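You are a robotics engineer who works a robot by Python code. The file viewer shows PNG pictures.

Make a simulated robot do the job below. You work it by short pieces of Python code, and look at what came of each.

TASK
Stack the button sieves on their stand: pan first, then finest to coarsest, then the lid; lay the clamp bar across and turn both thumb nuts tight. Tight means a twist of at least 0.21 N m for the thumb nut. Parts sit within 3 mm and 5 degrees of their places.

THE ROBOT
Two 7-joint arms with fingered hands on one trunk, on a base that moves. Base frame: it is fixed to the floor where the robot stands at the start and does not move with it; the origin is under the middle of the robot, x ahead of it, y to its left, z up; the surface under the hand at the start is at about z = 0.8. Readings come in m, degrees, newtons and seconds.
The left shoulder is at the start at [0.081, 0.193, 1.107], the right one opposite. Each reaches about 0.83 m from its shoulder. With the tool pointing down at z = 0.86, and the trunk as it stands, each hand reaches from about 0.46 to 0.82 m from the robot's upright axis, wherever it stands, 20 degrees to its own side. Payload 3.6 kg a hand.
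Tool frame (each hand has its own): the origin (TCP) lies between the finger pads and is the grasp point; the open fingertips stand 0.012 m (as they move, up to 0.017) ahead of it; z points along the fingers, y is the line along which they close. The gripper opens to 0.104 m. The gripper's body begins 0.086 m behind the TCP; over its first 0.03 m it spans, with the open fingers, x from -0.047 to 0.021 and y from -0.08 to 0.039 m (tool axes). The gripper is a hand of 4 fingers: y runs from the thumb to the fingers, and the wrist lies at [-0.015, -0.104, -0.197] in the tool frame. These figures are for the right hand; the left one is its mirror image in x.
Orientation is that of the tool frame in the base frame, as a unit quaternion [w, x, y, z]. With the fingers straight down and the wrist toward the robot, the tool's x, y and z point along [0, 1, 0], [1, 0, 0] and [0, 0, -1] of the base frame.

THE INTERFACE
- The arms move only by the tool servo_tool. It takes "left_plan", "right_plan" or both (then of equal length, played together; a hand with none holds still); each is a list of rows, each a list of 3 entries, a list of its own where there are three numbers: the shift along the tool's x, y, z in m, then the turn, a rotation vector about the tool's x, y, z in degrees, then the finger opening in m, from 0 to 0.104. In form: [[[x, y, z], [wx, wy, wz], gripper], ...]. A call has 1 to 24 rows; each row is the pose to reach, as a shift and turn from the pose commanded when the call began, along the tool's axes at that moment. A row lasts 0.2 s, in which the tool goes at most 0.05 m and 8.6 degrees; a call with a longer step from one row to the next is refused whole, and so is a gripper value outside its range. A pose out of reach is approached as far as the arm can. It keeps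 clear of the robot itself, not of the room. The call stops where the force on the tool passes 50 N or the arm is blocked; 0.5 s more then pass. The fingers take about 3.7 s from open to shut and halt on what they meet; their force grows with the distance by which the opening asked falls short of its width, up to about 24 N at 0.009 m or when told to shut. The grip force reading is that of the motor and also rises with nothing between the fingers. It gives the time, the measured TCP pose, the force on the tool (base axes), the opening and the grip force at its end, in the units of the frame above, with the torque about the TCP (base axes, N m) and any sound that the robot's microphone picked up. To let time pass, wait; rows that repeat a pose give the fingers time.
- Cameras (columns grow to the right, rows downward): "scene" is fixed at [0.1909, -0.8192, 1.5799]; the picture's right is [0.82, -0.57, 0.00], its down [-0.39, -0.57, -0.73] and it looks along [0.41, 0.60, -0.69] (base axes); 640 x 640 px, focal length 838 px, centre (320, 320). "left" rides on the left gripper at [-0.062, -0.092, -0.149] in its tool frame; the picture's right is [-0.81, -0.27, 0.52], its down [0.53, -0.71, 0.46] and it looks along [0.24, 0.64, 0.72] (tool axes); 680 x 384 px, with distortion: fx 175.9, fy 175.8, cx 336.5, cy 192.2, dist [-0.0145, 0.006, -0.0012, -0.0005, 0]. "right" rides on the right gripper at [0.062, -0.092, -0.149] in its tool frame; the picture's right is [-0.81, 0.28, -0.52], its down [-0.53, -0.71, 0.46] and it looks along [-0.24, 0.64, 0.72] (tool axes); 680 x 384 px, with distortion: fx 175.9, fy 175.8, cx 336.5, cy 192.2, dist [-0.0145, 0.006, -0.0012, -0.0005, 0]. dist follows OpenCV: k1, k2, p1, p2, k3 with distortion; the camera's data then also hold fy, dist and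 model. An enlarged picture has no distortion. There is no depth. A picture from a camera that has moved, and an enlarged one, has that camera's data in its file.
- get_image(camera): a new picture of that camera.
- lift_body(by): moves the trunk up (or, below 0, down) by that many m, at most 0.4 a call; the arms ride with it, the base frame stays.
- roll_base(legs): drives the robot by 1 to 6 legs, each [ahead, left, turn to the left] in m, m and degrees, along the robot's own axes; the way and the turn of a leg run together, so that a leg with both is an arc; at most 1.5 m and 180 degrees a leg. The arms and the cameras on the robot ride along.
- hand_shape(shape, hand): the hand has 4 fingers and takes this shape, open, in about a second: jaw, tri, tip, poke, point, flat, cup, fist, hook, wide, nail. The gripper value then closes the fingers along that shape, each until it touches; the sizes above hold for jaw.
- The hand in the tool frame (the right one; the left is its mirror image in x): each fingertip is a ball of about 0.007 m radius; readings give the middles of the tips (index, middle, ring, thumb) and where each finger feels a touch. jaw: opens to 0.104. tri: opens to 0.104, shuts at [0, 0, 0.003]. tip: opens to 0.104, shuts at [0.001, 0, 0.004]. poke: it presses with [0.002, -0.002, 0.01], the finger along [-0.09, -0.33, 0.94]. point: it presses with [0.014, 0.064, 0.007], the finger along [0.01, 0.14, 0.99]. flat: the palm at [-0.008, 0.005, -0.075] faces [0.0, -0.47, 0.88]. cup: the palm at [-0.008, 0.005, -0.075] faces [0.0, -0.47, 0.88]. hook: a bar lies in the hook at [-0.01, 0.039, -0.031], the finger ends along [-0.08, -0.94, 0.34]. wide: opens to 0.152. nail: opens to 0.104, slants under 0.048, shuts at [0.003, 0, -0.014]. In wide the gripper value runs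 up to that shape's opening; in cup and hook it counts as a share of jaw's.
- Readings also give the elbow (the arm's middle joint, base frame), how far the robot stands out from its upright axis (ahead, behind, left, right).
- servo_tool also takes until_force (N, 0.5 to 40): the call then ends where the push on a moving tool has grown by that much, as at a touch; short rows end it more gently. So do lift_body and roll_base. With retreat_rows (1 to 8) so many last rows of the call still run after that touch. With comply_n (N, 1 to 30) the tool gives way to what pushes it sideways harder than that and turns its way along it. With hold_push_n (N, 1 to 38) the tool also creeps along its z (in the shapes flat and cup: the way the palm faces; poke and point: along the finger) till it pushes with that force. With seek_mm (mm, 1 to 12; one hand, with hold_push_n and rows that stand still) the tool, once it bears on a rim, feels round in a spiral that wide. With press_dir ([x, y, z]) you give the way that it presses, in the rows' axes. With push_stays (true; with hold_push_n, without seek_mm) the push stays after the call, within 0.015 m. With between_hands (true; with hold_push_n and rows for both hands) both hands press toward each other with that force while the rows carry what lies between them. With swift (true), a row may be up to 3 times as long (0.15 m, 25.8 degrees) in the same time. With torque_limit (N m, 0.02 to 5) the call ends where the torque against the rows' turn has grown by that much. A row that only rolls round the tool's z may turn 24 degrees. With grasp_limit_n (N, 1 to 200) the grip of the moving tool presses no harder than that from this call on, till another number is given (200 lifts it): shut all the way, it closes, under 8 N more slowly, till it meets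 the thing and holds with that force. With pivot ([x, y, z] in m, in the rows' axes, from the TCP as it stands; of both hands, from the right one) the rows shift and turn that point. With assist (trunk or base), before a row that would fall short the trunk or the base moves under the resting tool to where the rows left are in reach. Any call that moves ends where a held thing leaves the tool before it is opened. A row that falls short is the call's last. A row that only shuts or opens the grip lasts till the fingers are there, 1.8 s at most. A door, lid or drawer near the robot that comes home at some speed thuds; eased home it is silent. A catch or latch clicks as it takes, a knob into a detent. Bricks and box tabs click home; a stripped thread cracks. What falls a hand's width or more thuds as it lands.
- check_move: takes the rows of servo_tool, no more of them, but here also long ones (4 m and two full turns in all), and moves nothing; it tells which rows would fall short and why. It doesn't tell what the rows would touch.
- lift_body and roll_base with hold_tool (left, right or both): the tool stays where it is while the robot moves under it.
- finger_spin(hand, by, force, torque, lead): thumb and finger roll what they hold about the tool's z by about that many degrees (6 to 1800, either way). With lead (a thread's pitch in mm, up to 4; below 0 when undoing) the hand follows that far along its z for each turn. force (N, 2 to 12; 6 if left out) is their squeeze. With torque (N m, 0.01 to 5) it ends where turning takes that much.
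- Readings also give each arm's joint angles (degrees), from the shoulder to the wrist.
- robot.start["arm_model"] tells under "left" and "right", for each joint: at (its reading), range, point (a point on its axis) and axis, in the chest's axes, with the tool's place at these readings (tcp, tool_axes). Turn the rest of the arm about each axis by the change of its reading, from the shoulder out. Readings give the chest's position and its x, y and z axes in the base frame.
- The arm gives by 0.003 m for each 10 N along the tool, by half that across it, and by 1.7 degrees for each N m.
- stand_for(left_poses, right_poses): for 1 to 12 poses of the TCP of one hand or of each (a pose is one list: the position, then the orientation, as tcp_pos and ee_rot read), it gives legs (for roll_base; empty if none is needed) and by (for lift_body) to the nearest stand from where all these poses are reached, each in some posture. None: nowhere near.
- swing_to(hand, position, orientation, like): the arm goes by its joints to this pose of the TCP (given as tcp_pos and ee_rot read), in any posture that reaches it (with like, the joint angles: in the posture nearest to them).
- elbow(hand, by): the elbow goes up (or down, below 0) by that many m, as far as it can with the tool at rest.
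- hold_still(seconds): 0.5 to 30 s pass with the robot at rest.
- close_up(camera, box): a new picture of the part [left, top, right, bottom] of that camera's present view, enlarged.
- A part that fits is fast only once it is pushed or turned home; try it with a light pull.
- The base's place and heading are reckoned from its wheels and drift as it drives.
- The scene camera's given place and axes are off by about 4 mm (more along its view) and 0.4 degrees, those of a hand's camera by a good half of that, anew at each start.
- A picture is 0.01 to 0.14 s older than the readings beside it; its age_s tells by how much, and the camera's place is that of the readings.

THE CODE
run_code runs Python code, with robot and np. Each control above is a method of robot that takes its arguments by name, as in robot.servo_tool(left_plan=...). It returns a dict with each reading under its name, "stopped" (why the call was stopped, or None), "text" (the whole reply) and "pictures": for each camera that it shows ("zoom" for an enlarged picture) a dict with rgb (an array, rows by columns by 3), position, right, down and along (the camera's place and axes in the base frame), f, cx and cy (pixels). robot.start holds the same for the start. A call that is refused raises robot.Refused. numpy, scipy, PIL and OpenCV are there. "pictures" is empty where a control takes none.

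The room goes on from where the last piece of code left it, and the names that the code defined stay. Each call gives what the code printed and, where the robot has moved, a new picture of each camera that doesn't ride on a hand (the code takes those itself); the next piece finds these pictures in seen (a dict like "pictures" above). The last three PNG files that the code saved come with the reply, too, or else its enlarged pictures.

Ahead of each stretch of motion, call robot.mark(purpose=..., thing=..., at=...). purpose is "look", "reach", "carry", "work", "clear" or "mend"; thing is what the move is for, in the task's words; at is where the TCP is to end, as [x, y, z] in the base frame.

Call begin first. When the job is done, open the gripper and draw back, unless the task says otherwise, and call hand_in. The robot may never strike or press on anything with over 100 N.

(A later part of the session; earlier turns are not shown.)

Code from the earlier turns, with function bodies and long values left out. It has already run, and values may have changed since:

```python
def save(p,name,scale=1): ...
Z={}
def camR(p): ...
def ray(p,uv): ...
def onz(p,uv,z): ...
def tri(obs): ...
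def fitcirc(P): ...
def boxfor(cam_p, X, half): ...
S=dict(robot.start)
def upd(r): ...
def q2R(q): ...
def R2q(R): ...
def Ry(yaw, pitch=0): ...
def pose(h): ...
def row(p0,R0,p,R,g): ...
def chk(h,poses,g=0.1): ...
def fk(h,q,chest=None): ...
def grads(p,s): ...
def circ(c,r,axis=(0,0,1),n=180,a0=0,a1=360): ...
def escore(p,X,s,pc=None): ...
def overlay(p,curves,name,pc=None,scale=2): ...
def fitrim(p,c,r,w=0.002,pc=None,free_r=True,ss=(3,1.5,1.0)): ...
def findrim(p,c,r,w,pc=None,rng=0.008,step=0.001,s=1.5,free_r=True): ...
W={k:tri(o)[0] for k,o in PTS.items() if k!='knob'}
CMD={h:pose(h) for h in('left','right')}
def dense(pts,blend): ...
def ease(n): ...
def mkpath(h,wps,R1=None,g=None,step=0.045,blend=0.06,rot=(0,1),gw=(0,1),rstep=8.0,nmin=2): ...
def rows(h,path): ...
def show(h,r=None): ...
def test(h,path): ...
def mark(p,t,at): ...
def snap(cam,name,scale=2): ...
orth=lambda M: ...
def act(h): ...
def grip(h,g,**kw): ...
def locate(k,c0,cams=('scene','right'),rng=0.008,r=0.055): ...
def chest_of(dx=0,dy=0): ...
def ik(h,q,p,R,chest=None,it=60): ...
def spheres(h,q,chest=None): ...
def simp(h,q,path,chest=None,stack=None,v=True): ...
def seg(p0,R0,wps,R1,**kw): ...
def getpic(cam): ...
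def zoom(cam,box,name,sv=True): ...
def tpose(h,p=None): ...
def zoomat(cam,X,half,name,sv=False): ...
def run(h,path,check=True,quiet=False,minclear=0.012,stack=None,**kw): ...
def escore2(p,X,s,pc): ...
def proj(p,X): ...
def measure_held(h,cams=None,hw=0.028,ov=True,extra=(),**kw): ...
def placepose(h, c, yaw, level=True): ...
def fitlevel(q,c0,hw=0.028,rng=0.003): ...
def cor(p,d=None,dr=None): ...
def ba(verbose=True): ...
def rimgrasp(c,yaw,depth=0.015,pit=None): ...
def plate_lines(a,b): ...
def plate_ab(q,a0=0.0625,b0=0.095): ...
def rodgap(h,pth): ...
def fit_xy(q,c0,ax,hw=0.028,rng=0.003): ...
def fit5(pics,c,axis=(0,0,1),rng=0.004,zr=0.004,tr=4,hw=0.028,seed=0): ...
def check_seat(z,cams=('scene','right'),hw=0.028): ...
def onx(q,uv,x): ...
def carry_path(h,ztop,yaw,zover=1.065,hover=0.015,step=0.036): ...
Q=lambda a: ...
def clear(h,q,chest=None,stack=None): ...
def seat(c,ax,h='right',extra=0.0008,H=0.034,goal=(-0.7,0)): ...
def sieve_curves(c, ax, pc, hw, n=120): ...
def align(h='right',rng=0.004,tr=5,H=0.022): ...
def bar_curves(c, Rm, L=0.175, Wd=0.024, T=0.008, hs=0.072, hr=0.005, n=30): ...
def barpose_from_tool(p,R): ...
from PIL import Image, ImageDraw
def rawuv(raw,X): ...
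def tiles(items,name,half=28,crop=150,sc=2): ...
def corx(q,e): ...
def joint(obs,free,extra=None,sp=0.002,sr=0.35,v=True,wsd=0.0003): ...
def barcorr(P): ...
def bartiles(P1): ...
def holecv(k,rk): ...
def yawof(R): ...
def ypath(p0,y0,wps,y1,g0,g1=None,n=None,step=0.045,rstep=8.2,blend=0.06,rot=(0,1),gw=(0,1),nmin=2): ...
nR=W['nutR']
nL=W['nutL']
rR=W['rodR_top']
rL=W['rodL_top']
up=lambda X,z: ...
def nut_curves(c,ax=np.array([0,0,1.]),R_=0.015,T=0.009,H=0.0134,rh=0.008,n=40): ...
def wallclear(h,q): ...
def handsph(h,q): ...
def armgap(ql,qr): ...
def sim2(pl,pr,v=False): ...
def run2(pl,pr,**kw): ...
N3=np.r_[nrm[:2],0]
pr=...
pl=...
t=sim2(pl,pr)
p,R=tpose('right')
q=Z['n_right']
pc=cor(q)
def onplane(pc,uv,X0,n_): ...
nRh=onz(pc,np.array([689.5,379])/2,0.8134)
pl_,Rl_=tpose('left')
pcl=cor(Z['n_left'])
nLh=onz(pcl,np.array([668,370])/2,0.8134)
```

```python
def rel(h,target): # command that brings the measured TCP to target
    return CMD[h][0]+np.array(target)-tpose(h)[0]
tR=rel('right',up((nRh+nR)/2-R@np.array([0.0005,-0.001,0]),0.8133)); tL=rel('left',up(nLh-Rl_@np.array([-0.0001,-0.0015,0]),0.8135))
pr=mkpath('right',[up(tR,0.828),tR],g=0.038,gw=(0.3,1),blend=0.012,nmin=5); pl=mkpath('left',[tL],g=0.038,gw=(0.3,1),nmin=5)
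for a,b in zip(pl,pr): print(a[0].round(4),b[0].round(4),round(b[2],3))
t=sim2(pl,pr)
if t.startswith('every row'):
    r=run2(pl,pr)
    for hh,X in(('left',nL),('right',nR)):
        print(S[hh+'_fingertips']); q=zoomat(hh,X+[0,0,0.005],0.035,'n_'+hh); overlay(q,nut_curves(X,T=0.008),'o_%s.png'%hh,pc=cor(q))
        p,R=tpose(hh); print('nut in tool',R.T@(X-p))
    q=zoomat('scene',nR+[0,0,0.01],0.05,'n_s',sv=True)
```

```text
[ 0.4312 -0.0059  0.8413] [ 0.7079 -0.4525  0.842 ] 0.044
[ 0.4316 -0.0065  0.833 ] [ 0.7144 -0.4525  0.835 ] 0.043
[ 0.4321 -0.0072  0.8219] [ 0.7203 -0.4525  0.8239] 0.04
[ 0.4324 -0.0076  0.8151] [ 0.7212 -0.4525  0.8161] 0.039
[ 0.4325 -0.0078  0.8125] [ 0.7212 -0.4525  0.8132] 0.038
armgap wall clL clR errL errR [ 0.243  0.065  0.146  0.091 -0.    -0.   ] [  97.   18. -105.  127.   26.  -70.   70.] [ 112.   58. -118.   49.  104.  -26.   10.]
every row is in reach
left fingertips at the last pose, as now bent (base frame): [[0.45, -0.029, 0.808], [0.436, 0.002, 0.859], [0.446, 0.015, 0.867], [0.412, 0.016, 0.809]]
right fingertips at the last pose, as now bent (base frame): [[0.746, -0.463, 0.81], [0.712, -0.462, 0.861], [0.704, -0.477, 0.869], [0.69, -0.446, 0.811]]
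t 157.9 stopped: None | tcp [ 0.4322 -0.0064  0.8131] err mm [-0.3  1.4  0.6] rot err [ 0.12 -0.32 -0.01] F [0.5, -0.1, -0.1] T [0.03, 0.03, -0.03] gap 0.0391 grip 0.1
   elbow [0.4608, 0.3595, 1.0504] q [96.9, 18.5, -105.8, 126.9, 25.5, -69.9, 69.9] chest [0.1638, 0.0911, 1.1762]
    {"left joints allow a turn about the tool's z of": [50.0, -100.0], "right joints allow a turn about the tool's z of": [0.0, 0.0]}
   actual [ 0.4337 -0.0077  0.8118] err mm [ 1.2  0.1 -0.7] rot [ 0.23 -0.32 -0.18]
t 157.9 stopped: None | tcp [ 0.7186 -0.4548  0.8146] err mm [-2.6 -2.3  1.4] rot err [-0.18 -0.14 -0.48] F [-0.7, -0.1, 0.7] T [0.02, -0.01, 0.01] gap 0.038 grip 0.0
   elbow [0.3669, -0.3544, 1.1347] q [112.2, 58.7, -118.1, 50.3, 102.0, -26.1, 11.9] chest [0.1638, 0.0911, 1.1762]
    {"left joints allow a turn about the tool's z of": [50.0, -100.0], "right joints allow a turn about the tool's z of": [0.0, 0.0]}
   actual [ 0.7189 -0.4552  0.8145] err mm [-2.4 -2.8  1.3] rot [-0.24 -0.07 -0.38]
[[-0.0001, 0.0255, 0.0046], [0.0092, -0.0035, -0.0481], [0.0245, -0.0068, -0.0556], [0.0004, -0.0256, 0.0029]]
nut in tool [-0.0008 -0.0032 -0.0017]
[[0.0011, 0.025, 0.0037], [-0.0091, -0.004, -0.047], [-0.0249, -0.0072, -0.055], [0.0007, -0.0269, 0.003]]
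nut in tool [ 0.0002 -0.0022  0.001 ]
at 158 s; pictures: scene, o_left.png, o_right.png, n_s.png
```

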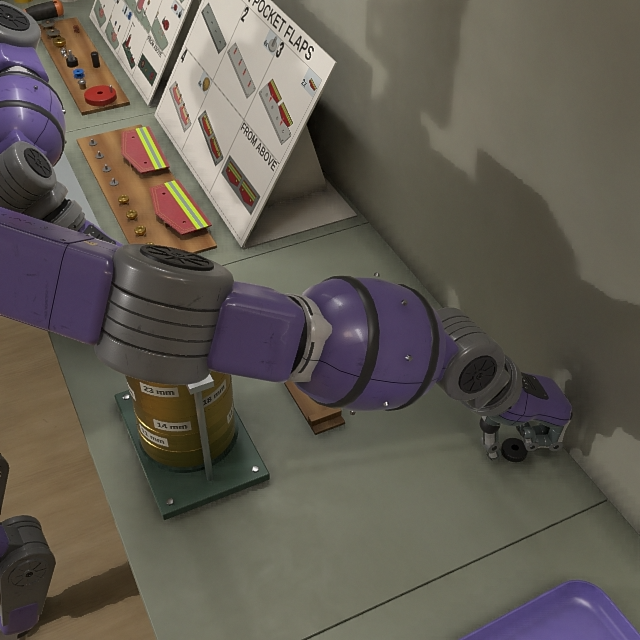

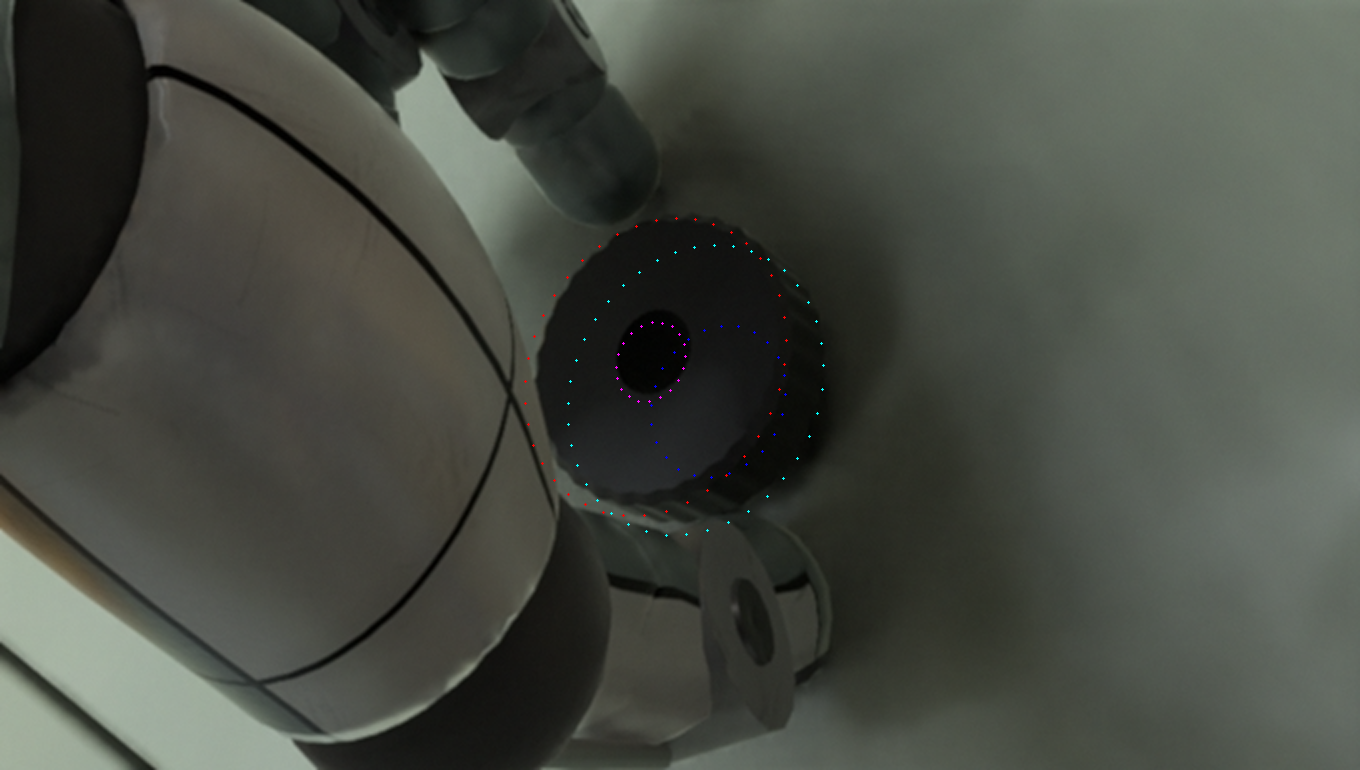

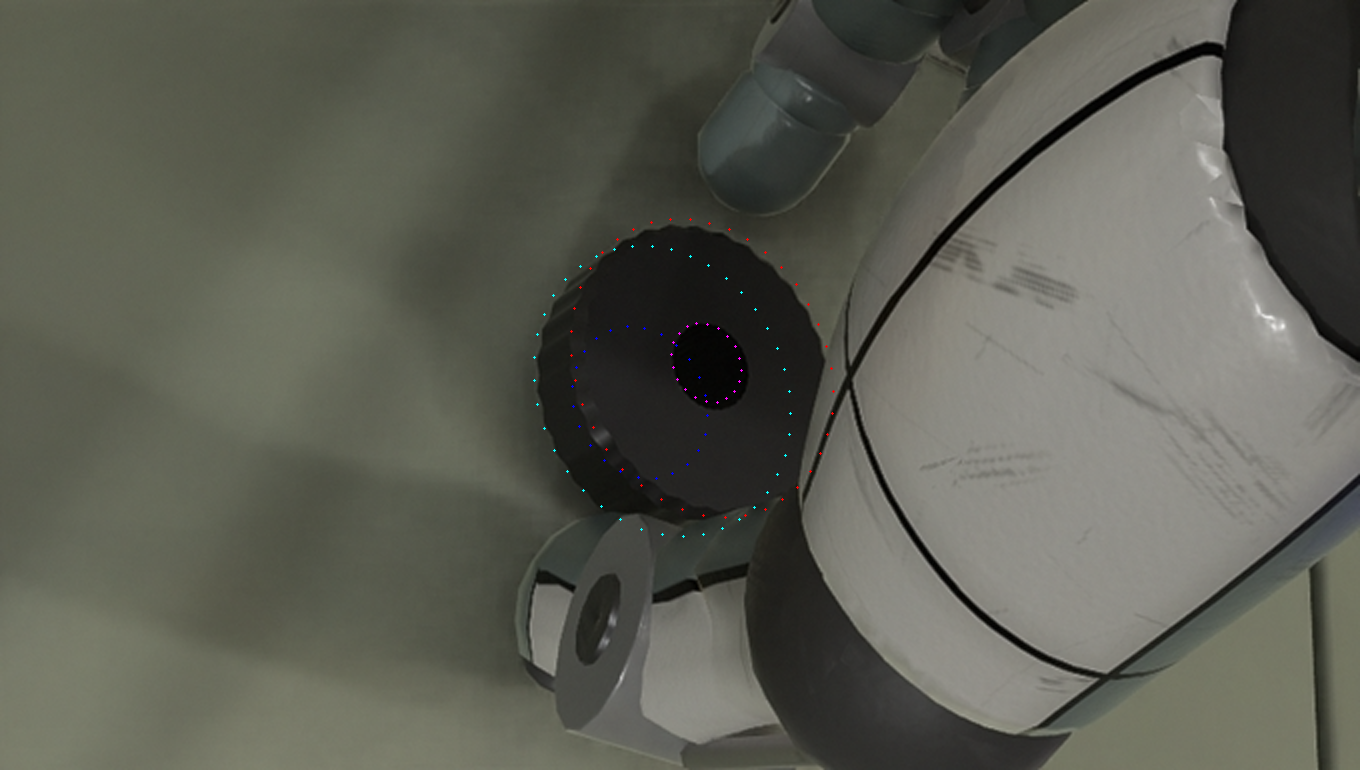

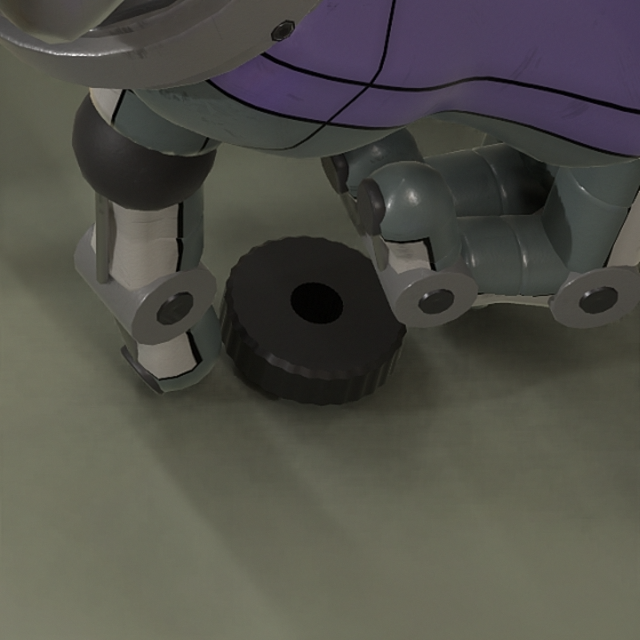

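```python
def tsh(h,d): return CMD[h][0]+CMD[h][1]@np.array(d)
a=tsh('left',[-0.0008,-0.0005,-0.0002]); b=tsh('right',[-0.0007,-0.0008,0.0013])
pl=[(a,CMD['left'][1],0.035),(a,CMD['left'][1],0.0)]; pr=[(b,CMD['right'][1],0.035),(b,CMD['right'][1],0.0)]
r=run2(pl,pr,grasp_limit_n=6)
for hh,X in(('left',nL),('right',nR)):
    print(S[hh+'_fingertips']); q=zoomat(hh,X+[0,0,0.005],0.035,'n0_'+hh); overlay(q,nut_curves(X,T=0.008),'o_%s.png'%hh,pc=cor(q))
    p,R=tpose(hh); q['tp']=(p,R); print('nut in tool',R.T@(X-p))
q=zoomat('scene',nR+[0,0,0.01],0.05,'n_s'); overlay(q,nut_curves(nR,T=0.008),'o_scene.png',pc=cor(q))
```

```text
t 159.4 stopped: None | tcp [ 0.4317 -0.0066  0.8125] err mm [ 0.1  1.3 -0.2] rot err [ 0.12 -0.32 -0.01] F [0.7, 0.5, -0.4] T [0.0, -0.01, 0.0] gap 0.0282 grip 6.4
   elbow [0.4599, 0.3563, 1.0466] q [96.8, 18.3, -105.8, 126.8, 25.5, -70.0, 69.9] chest [0.1638, 0.0911, 1.1762]
    {'left_touch': [[-0.0007, 0.0151, 0.0051], None, None, [-0.0007, -0.0153, 0.0021]], 'right_touch': [[0.0, 0.0159, 0.0033], None, None, [-0.0003, -0.0138, 0.0032]], "left joints allow a turn about the tool's z of": [50.0, -100.0], "right joints allow a turn about the tool's z of": [0.0, 0.0]}
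   actual [ 0.4314 -0.0077  0.8121] err mm [-0.2  0.2 -0.6] rot [ 0.19 -0.09 -0.12]
t 159.4 stopped: None | tcp [ 0.7162 -0.4547  0.8133] err mm [-4.1 -1.8  1.4] rot err [-0.18 -0.14 -0.48] F [-0.2, 0.0, 0.6] T [-0.03, 0.02, 0.01] gap 0.028 grip 5.6
   elbow [0.3628, -0.3536, 1.135] q [112.1, 59.0, -118.2, 50.7, 101.7, -25.8, 12.2] chest [0.1638, 0.0911, 1.1762]
    {'left_touch': [[-0.0007, 0.0151, 0.0051], None, None, [-0.0007, -0.0153, 0.0021]], 'right_touch': [[0.0, 0.0159, 0.0033], None, None, [-0.0003, -0.0138, 0.0032]], "left joints allow a turn about the tool's z of": [50.0, -100.0], "right joints allow a turn about the tool's z of": [0.0, 0.0]}
   actual [ 0.7176 -0.4553  0.8128] err mm [-2.7 -2.4  0.9] rot [-0.22 -0.11 -0.26]
[[-0.0013, 0.0201, 0.0038], [0.0094, -0.004, -0.0503], [0.0251, -0.0059, -0.0586], [-0.0004, -0.0195, 0.0015]]
nut in tool [ 0.001  -0.0019 -0.0014]
[[0.0007, 0.0195, 0.0035], [-0.0088, -0.0038, -0.0513], [-0.0254, -0.0076, -0.0596], [-0.0005, -0.0199, 0.0032]]
nut in tool [ 0.0006 -0.001  -0.0007]
at 159 s; pictures: scene, o_left.png, o_right.png, o_scene.png
```

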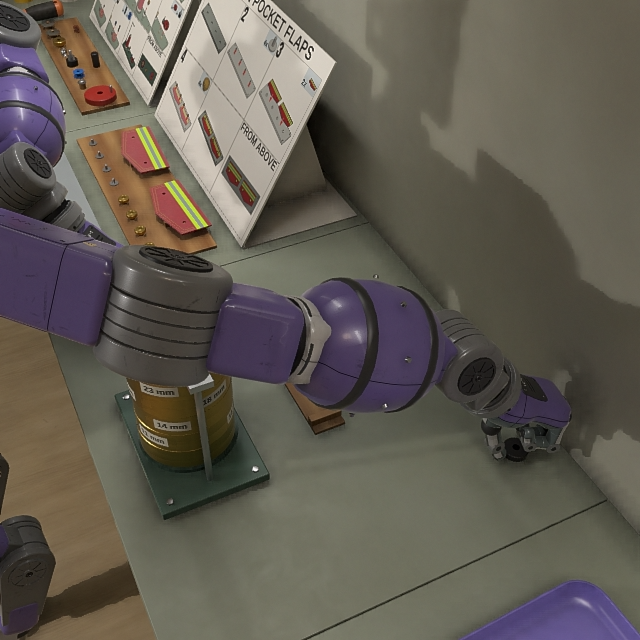

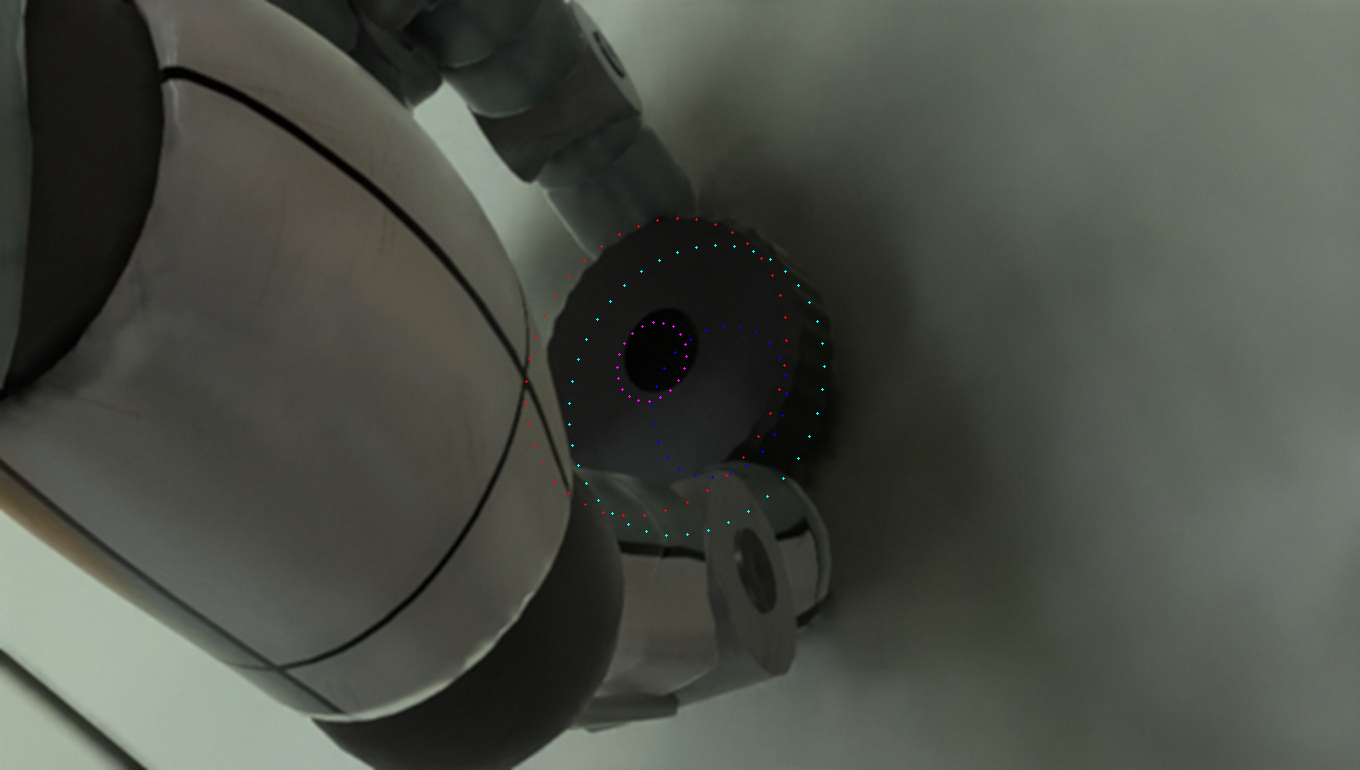

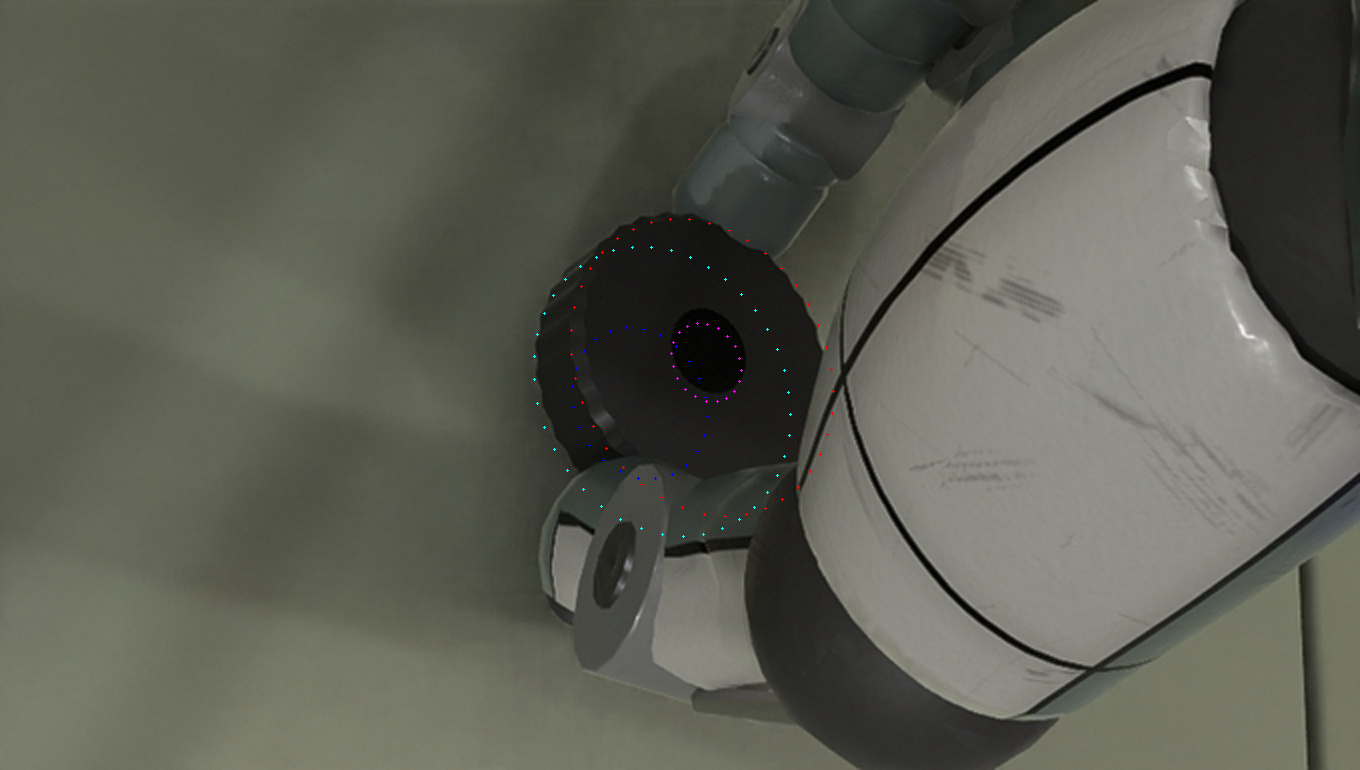

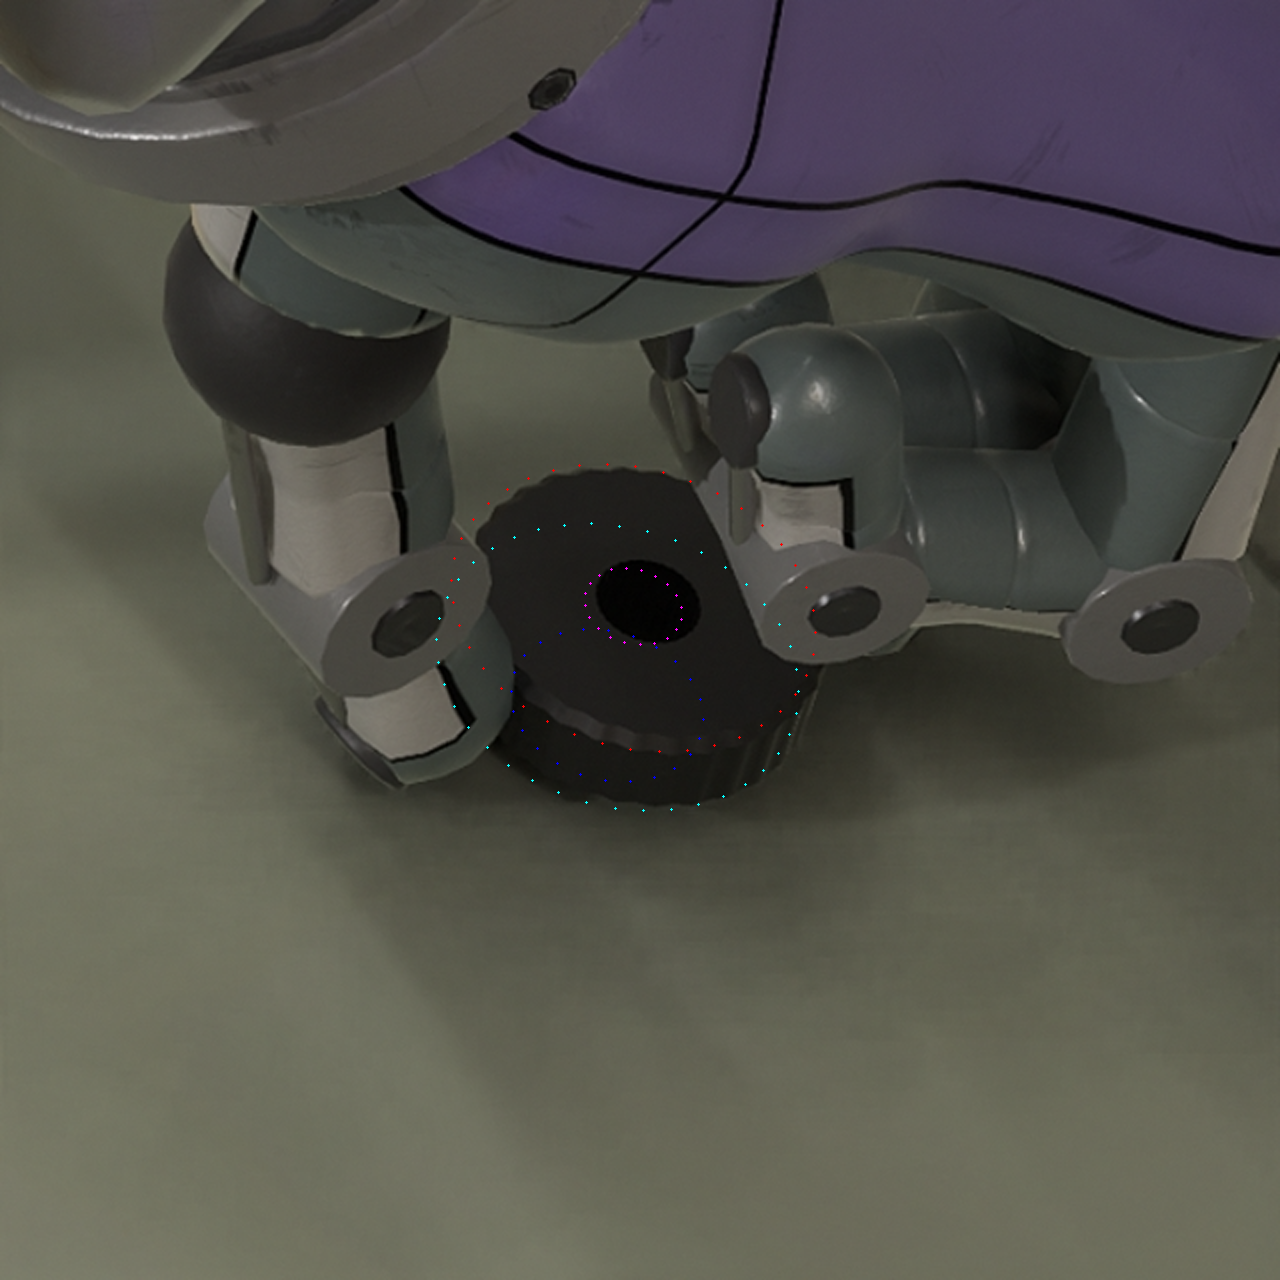

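```python
NT={}
for hh,uv in(('left',(661,350.5)),('right',(708,351))):
    q=Z['n0_'+hh]; p,R=q['tp']; NT[hh]=R.T@(onz(cor(q),np.array(uv)/2,0.8134)-p); print(hh,NT[hh])
mark('carry','thumb nuts',[rR[0],rR[1],1.005])
offR=CMD['right'][0]-tpose('right')[0]; print(offR)
YR,YL=70,-52
hovR=up(rR-0.014*Ry(YR)[:,0],1.028)+offR*[1,1,0]; hovL=up(rL+0.014*Ry(YL)[:,0],1.028)
a=CMD['right'][0]; b=CMD['left'][0]
pr=ypath(a,yawof(CMD['right'][1]),[a+[0,0,0.03],up(a-0.06*N3,0.93),up([0.50,-0.335],1.045),hovR],YR,0.0,rot=(0.2,0.9),blend=0.04,step=0.04)
pl=ypath(b,yawof(CMD['left'][1]),[up(b,0.95),up([0.44,-0.075],1.045),hovL],YL,0.0,n=len(pr),blend=0.06)
for a_,b_ in zip(pl,pr): print(a_[0].round(3),round(yawof(a_[1])),b_[0].round(3),round(yawof(b_[1])))
t=sim2(pl,pr,True)
```

```text
left [-0.0004 -0.0013 -0.0013]
right [ 0.0009  0.0001 -0.0006]
[ 0.0027  0.0024 -0.0009]
[ 0.432 -0.008  0.819] -50 [ 0.72  -0.453  0.821] -18
[ 0.432 -0.008  0.832] -50 [ 0.716 -0.452  0.839] -18
[ 0.432 -0.008  0.852] -50 [ 0.704 -0.45   0.865] -18
[ 0.432 -0.008  0.871] -50 [ 0.689 -0.448  0.888] -18
[ 0.432 -0.008  0.891] -51 [ 0.673 -0.445  0.911] -11
[ 0.432 -0.009  0.91 ] -51 [ 0.655 -0.437  0.931] -3
[ 0.432 -0.012  0.929] -51 [ 0.635 -0.426  0.948] 5
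[ 0.433 -0.017  0.948] -51 [ 0.615 -0.413  0.963] 13
[ 0.434 -0.024  0.966] -51 [ 0.595 -0.399  0.977] 21
[ 0.435 -0.032  0.984] -51 [ 0.575 -0.386  0.991] 29
[ 0.436 -0.043  1.   ] -51 [ 0.555 -0.372  1.006] 37
[ 0.437 -0.056  1.014] -51 [ 0.535 -0.359  1.02 ] 45
[ 0.439 -0.072  1.025] -52 [ 0.514 -0.345  1.033] 53
[ 0.44  -0.09   1.032] -52 [ 0.491 -0.331  1.039] 61
[ 0.441 -0.109  1.034] -52 [ 0.466 -0.317  1.037] 69
[ 0.442 -0.127  1.032] -52 [ 0.444 -0.306  1.032] 70
[ 0.442 -0.138  1.029] -52 [ 0.43  -0.298  1.029] 70
[ 0.442 -0.142  1.028] -52 [ 0.425 -0.295  1.028] 70
[ 0.243  0.066  0.146  0.097 -0.    -0.   ] [  97.   18. -105.  127.   27.  -70.   70.] [ 113.   59. -118.   51.  102.  -27.   11.]
[ 0.243  0.07   0.146  0.113 -0.    -0.   ] [  99.   18. -104.  129.   29.  -72.   70.] [ 117.   61. -119.   55.   99.  -29.   14.]
[ 0.244  0.082  0.146  0.123 -0.    -0.   ] [ 101.   18. -102.  130.   32.  -73.   70.] [ 124.   66. -122.   62.   93.  -32.   19.]
[ 0.245  0.097  0.146  0.129 -0.    -0.   ] [ 103.   18. -100.  132.   35.  -74.   70.] [ 130.   70. -123.   70.   87.  -35.   23.]
[ 0.245  0.113  0.146  0.14  -0.    -0.   ] [105.  18. -97. 133.  39. -76.  70.] [ 133.   75. -121.   73.   92.  -38.   12.]
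[ 0.243  0.13   0.146  0.15  -0.    -0.   ] [108.  18. -95. 134.  43. -77.  70.] [ 136.   79. -119.   77.   96.  -42.   -1.]
[ 0.24   0.148  0.147  0.157 -0.    -0.   ] [110.  17. -92. 134.  46. -78.  70.] [ 138.   83. -117.   81.  100.  -47.  -11.]
[ 0.236  0.166  0.148  0.157 -0.    -0.   ] [112.  16. -90. 134.  50. -79.  69.] [ 141.   87. -115.   84.  103.  -52.  -20.]
[ 0.23   0.184  0.148  0.156 -0.    -0.   ] [114.  14. -87. 133.  54. -80.  69.] [ 143.   89. -113.   87.  106.  -57.  -27.]
[ 0.223  0.201  0.149  0.161 -0.    -0.   ] [116.  13. -85. 131.  57. -80.  69.] [ 144.   92. -111.   90.  109.  -63.  -34.]
[ 0.216  0.218  0.149  0.169 -0.    -0.   ] [118.  10. -83. 129.  60. -81.  68.] [ 146.   94. -110.   92.  112.  -69.  -40.]
[ 0.207  0.235  0.149  0.164 -0.    -0.   ] [119.   8. -81. 126.  62. -82.  67.] [ 148.   95. -108.   94.  115.  -75.  -46.]
[ 0.195  0.252  0.146  0.159 -0.    -0.   ] [120.   5. -80. 123.  63. -82.  67.] [ 149.   96. -106.   97.  117.  -81.  -50.]
[ 0.154  0.271  0.141  0.151 -0.    -0.   ] [121.   2. -80. 119.  64. -82.  66.] [ 150.   98. -105.  100.  120.  -86.  -54.]
[ 0.114  0.29   0.132  0.138 -0.    -0.   ] [122.  -1. -80. 115.  64. -81.  65.] [ 150.  100. -105.  104.  122.  -90.  -59.]
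[ 0.083  0.312  0.122  0.123 -0.    -0.   ] [122.  -4. -81. 111.  63. -81.  65.] [ 151.  104. -104.  109.  121.  -90.  -58.]
[ 0.066  0.326  0.116  0.116 -0.    -0.   ] [122.  -6. -81. 109.  63. -80.  65.] [ 151.  107. -103.  113.  121.  -91.  -56.]
[ 0.06   0.332  0.114  0.113 -0.    -0.   ] [122.  -7. -81. 108.  63. -80.  64.] [ 151.  108. -103.  114.  121.  -91.  -56.]
armgap wall clL clR errL errR [ 0.06   0.066  0.114  0.097 -0.    -0.   ] [122.  -7. -81. 108.  63. -80.  64.] [ 151.  108. -103.  114.  121.  -91.  -56.]
every row is in reach
left fingertips at the last pose, as now bent (base frame): [[0.453, -0.158, 1.024], [0.446, -0.133, 1.079], [0.456, -0.12, 1.087], [0.429, -0.125, 1.026]]
right fingertips at the last pose, as now bent (base frame): [[0.429, -0.277, 1.024], [0.429, -0.303, 1.079], [0.443, -0.311, 1.087], [0.415, -0.314, 1.025]]
at 159 s; pictures: scene
```

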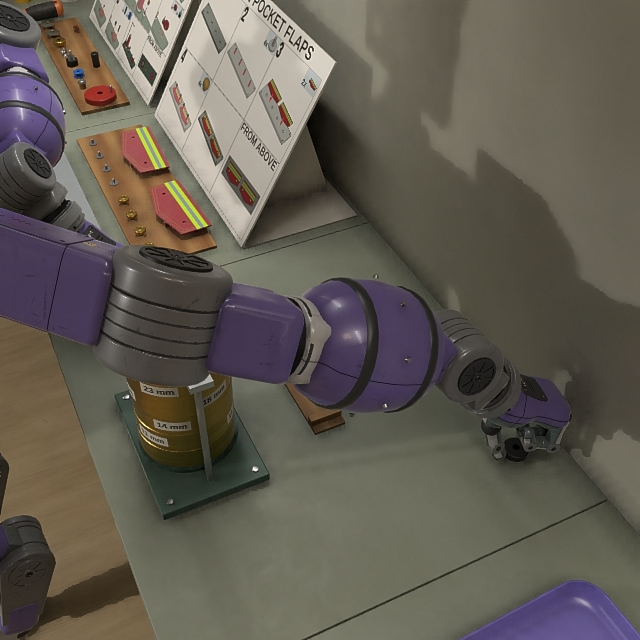

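```python
r=run2(pl,pr)
RD_={'left':'rodL_top','right':'rodR_top'}
def nutview(tag):
    for hh in('left','right'):
        p,R=tpose(hh); c=p+R@NT[hh]; print(hh,S[hh+'_fingertips'],'nut-rod',((c-W[RD_[hh]])*1000).round(1))
        q=zoomat(hh,c,0.035,tag+hh); q['tp']=(p,R); overlay(q,nut_curves(c,-R[:,2],T=0.008)+[circ(W[RD_[hh]],0.0029,n=20)],'o_%s.png'%hh,pc=cor(q))
nutview('n1_')
a=getpic('left')['rgb']; b=getpic('right')['rgb']; Image.fromarray(np.vstack([a,b])).resize((1360,1536),Image.BICUBIC).save('both.png')
```

```text
t 163.5 stopped: None | tcp [ 0.4406 -0.1424  1.0282] err mm [-1.6 -0.2  0.2] rot err [ 0.07 -0.22  0.54] F [0.9, -0.1, -0.3] T [0.02, 0.03, 0.03] gap 0.0281 grip 5.8
   elbow [0.48, 0.2218, 1.221] q [128.3, -6.2, -85.8, 108.6, 66.3, -74.3, 68.1] chest [0.1639, 0.0904, 1.1758]
    {'left_touch': [[-0.0007, 0.014, 0.0037], None, None, [0.0004, -0.0152, 0.0015]], 'right_touch': [[0.0, 0.0147, 0.0034], None, None, [0.0011, -0.0139, 0.003]], "left joints allow a turn about the tool's z of": [110.0, -40.0], "right joints allow a turn about the tool's z of": [70.0, -70.0]}
   actual [ 0.4414 -0.1422  1.0274] err mm [-0.7 -0.  -0.6] rot [ 0.26 -0.07  0.38]
t 163.5 stopped: None | tcp [ 0.4224 -0.296   1.0292] err mm [-2.2 -0.6  1.2] rot err [-0.02 -0.11 -0.15] F [-0.4, 1.0, -0.9] T [-0.03, -0.01, 0.01] gap 0.028 grip 6.7
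   elbow [0.1248, -0.4087, 1.129] q [146.8, 107.7, -99.3, 115.0, 121.6, -89.9, -55.9] chest [0.1639, 0.0904, 1.1758]
    {'left_touch': [[-0.0007, 0.014, 0.0037], None, None, [0.0004, -0.0152, 0.0015]], 'right_touch': [[0.0, 0.0147, 0.0034], None, None, [0.0011, -0.0139, 0.003]], "left joints allow a turn about the tool's z of": [110.0, -40.0], "right joints allow a turn about the tool's z of": [70.0, -70.0]}
   actual [ 0.423  -0.2958  1.0284] err mm [-1.5 -0.4  0.4] rot [-0.17 -0.23 -0.07]
left [[-0.0013, 0.0201, 0.0038], [0.0089, -0.0029, -0.0575], [0.0251, -0.0047, -0.0657], [-0.0004, -0.0195, 0.0015]] nut-rod [ 9.2  9.4 33.3]
right [[0.0, 0.0199, 0.0028], [-0.0089, -0.0025, -0.0587], [-0.0247, -0.0052, -0.0663], [0.0001, -0.0183, 0.0026]] nut-rod [13.5 -2.3 33.6]
at 163 s; pictures: scene, o_left.png, o_right.png, both.png
```

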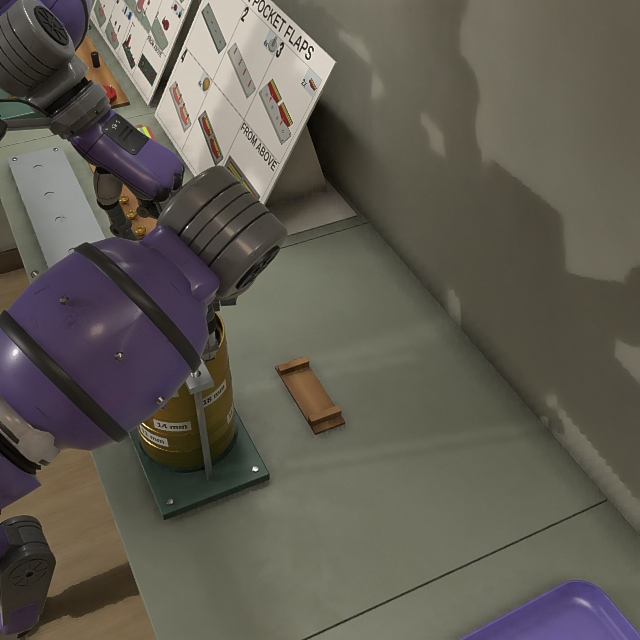

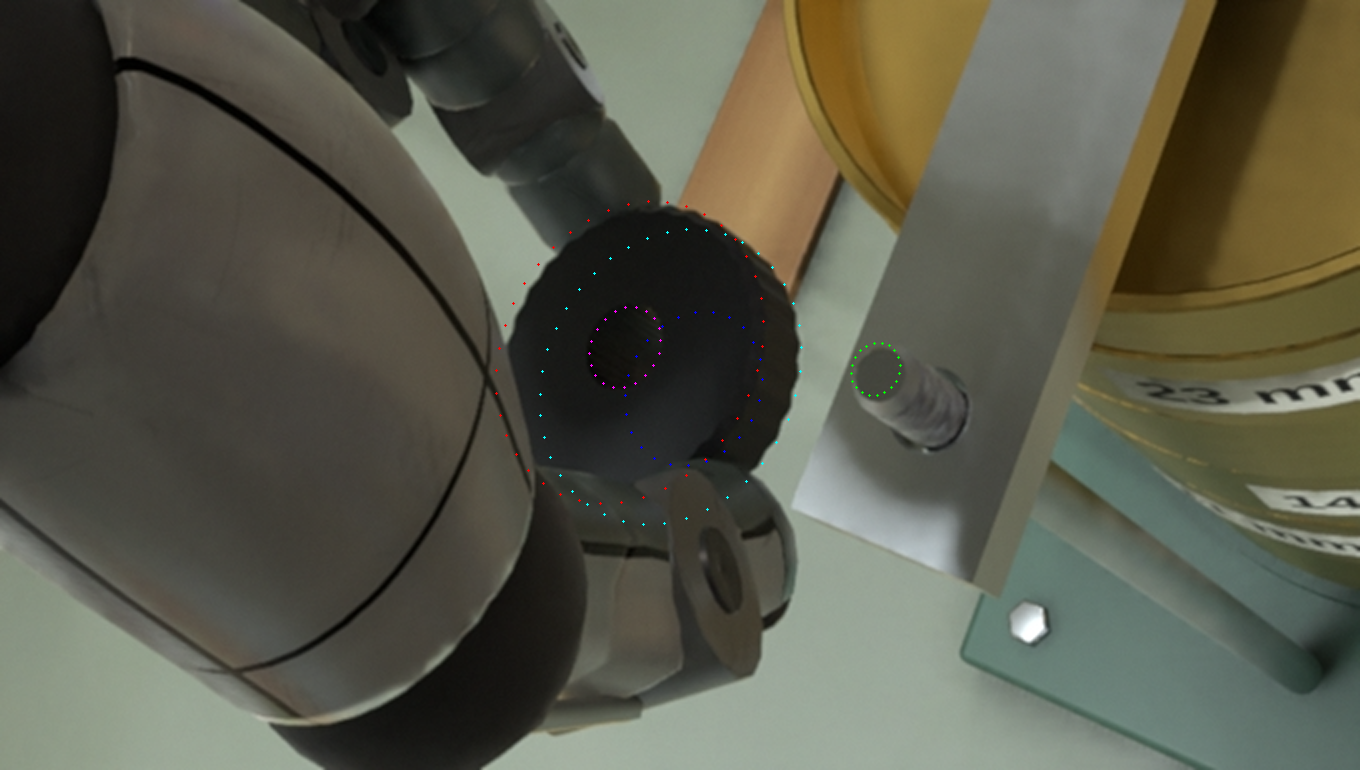

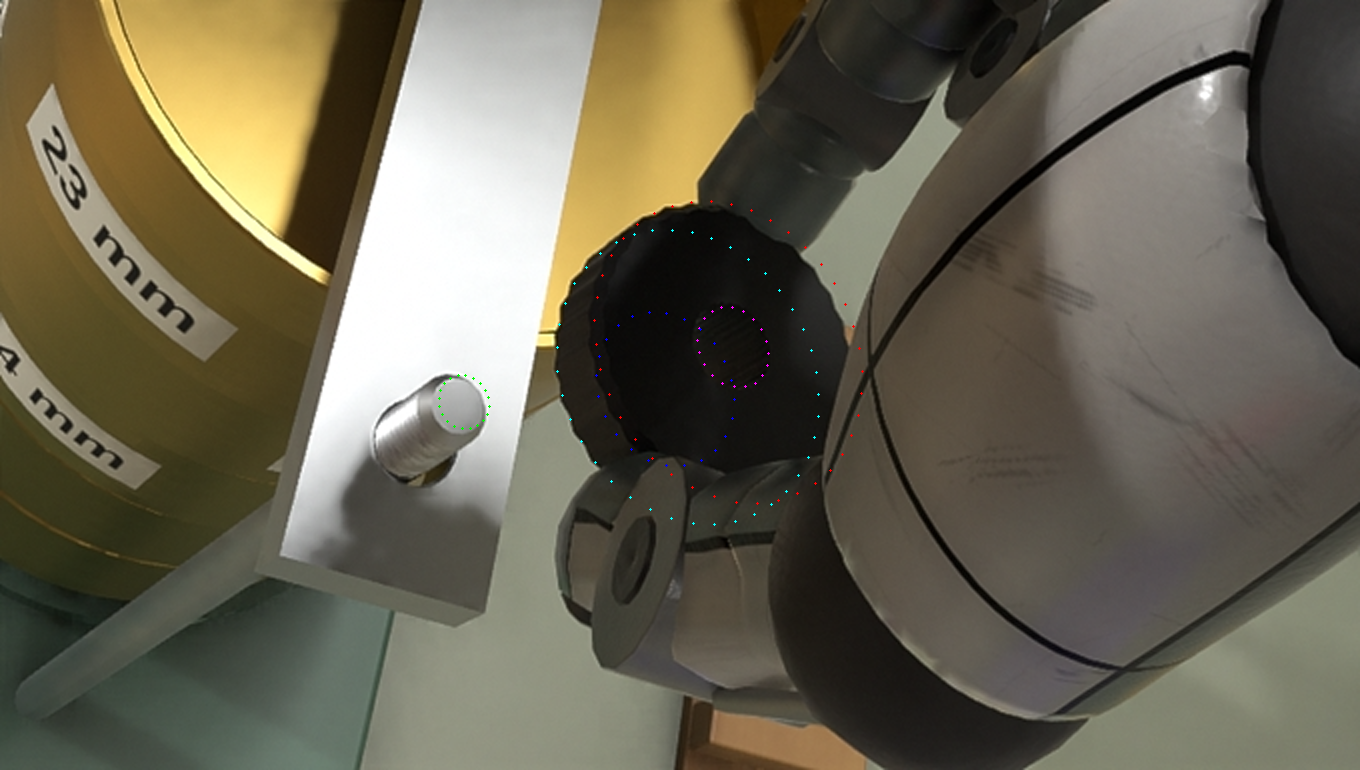

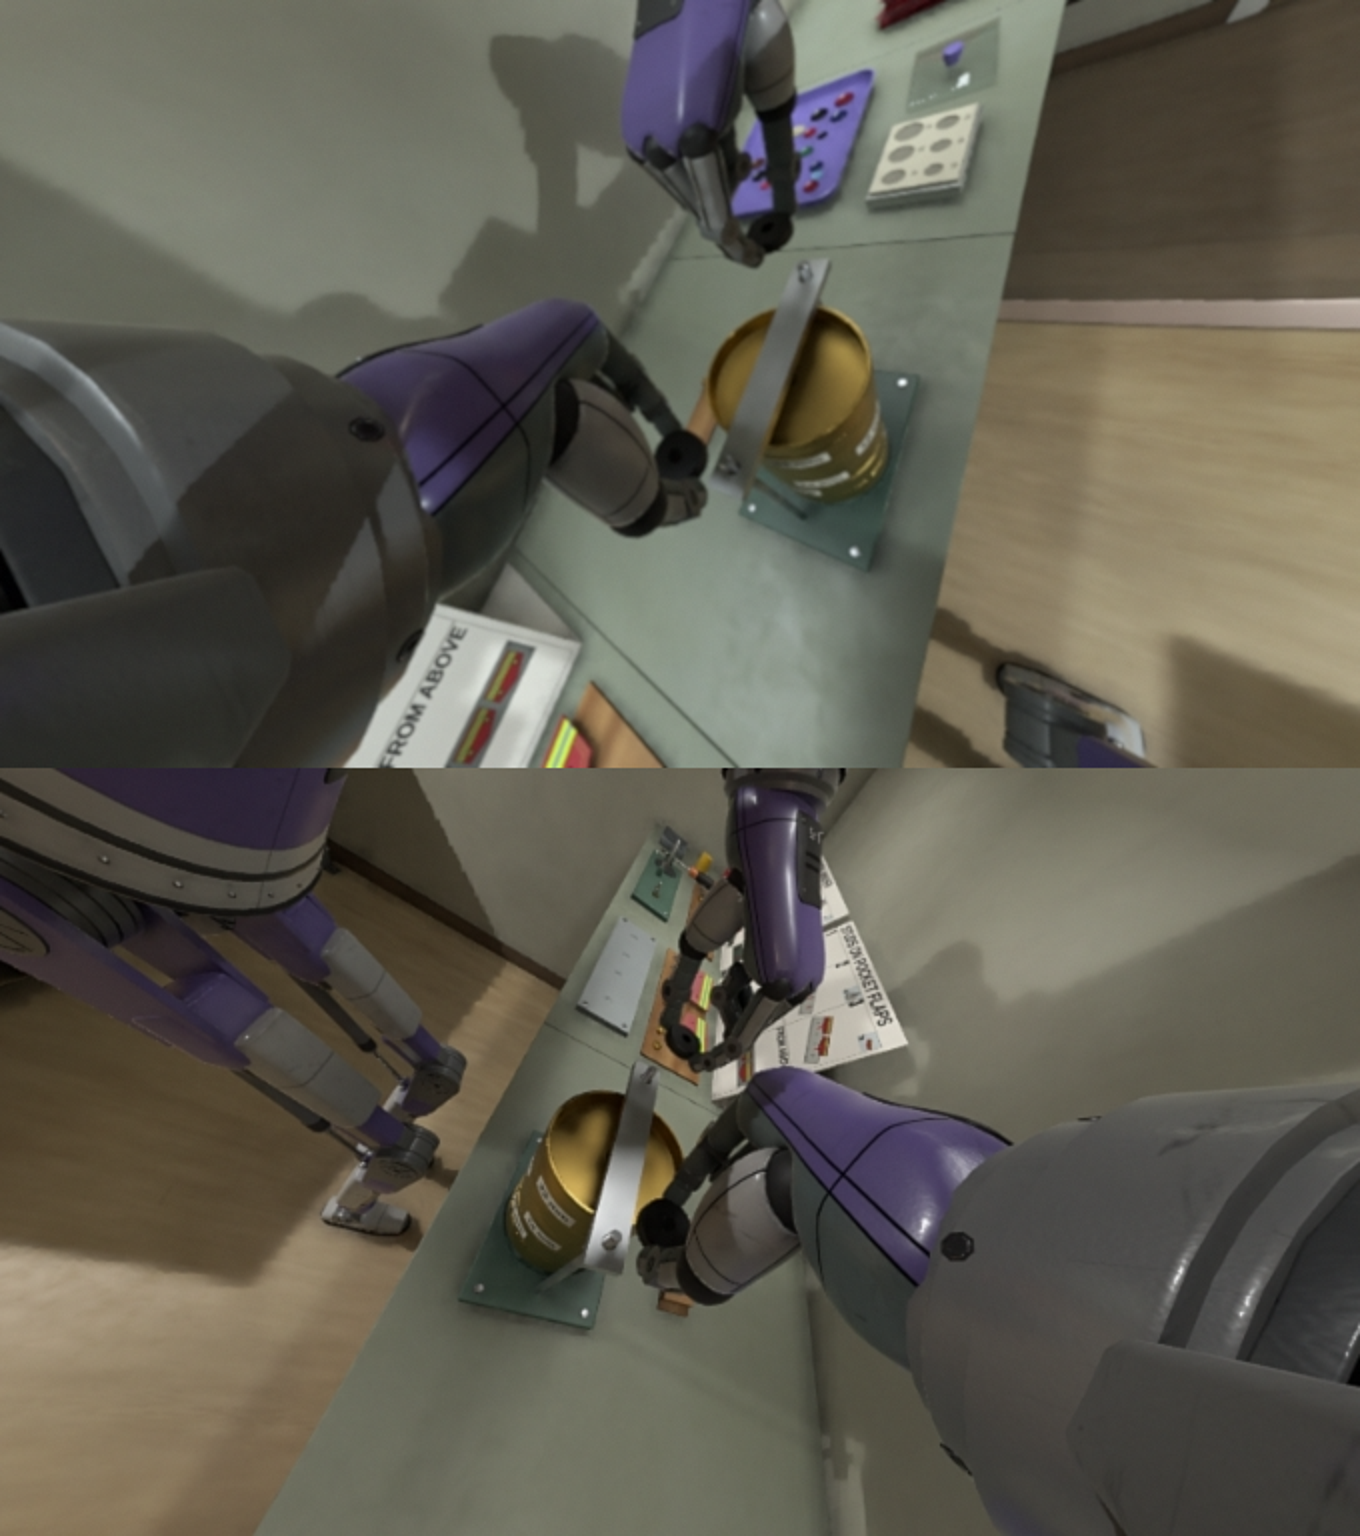

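```python
NC={hh:tpose(hh)[0]+tpose(hh)[1]@NT[hh] for hh in('left','right')}
items=[('left','nL',NC['left']),('left','nR',NC['right']),('left','rodL_top',W['rodL_top']),('left','rodR_top',W['rodR_top']),
('right','nL',NC['left']),('right','nR',NC['right']),('right','rodL_top',W['rodL_top']),('right','rodR_top',W['rodR_top']),
('left','bolt_fl',W['bolt_fl']),('left','bolt_nl',W['bolt_nl']),('left','bolt_nr',W['bolt_nr']),('right','bolt_nr',W['bolt_nr']),('right','bolt_fr',W['bolt_fr'])]
bk,TL=tiles(items,'tl1')
def gam(q,g=0.55):
    q2=dict(q); q2['rgb']=(255*(q['rgb']/255.)**g).astype(np.uint8); return q2
ims=[gam(TL[k][0])['rgb'][:,148:532] for k in(('left','nL'),('left','nR'),('right','nL'),('right','nR'))]
Image.fromarray(np.vstack([np.hstack(ims[:2]),np.hstack(ims[2:])])).resize((1536,1536),Image.BICUBIC).save('nuts4.png')
```

```text
at 163 s; pictures: tl1.png, nuts4.png
```

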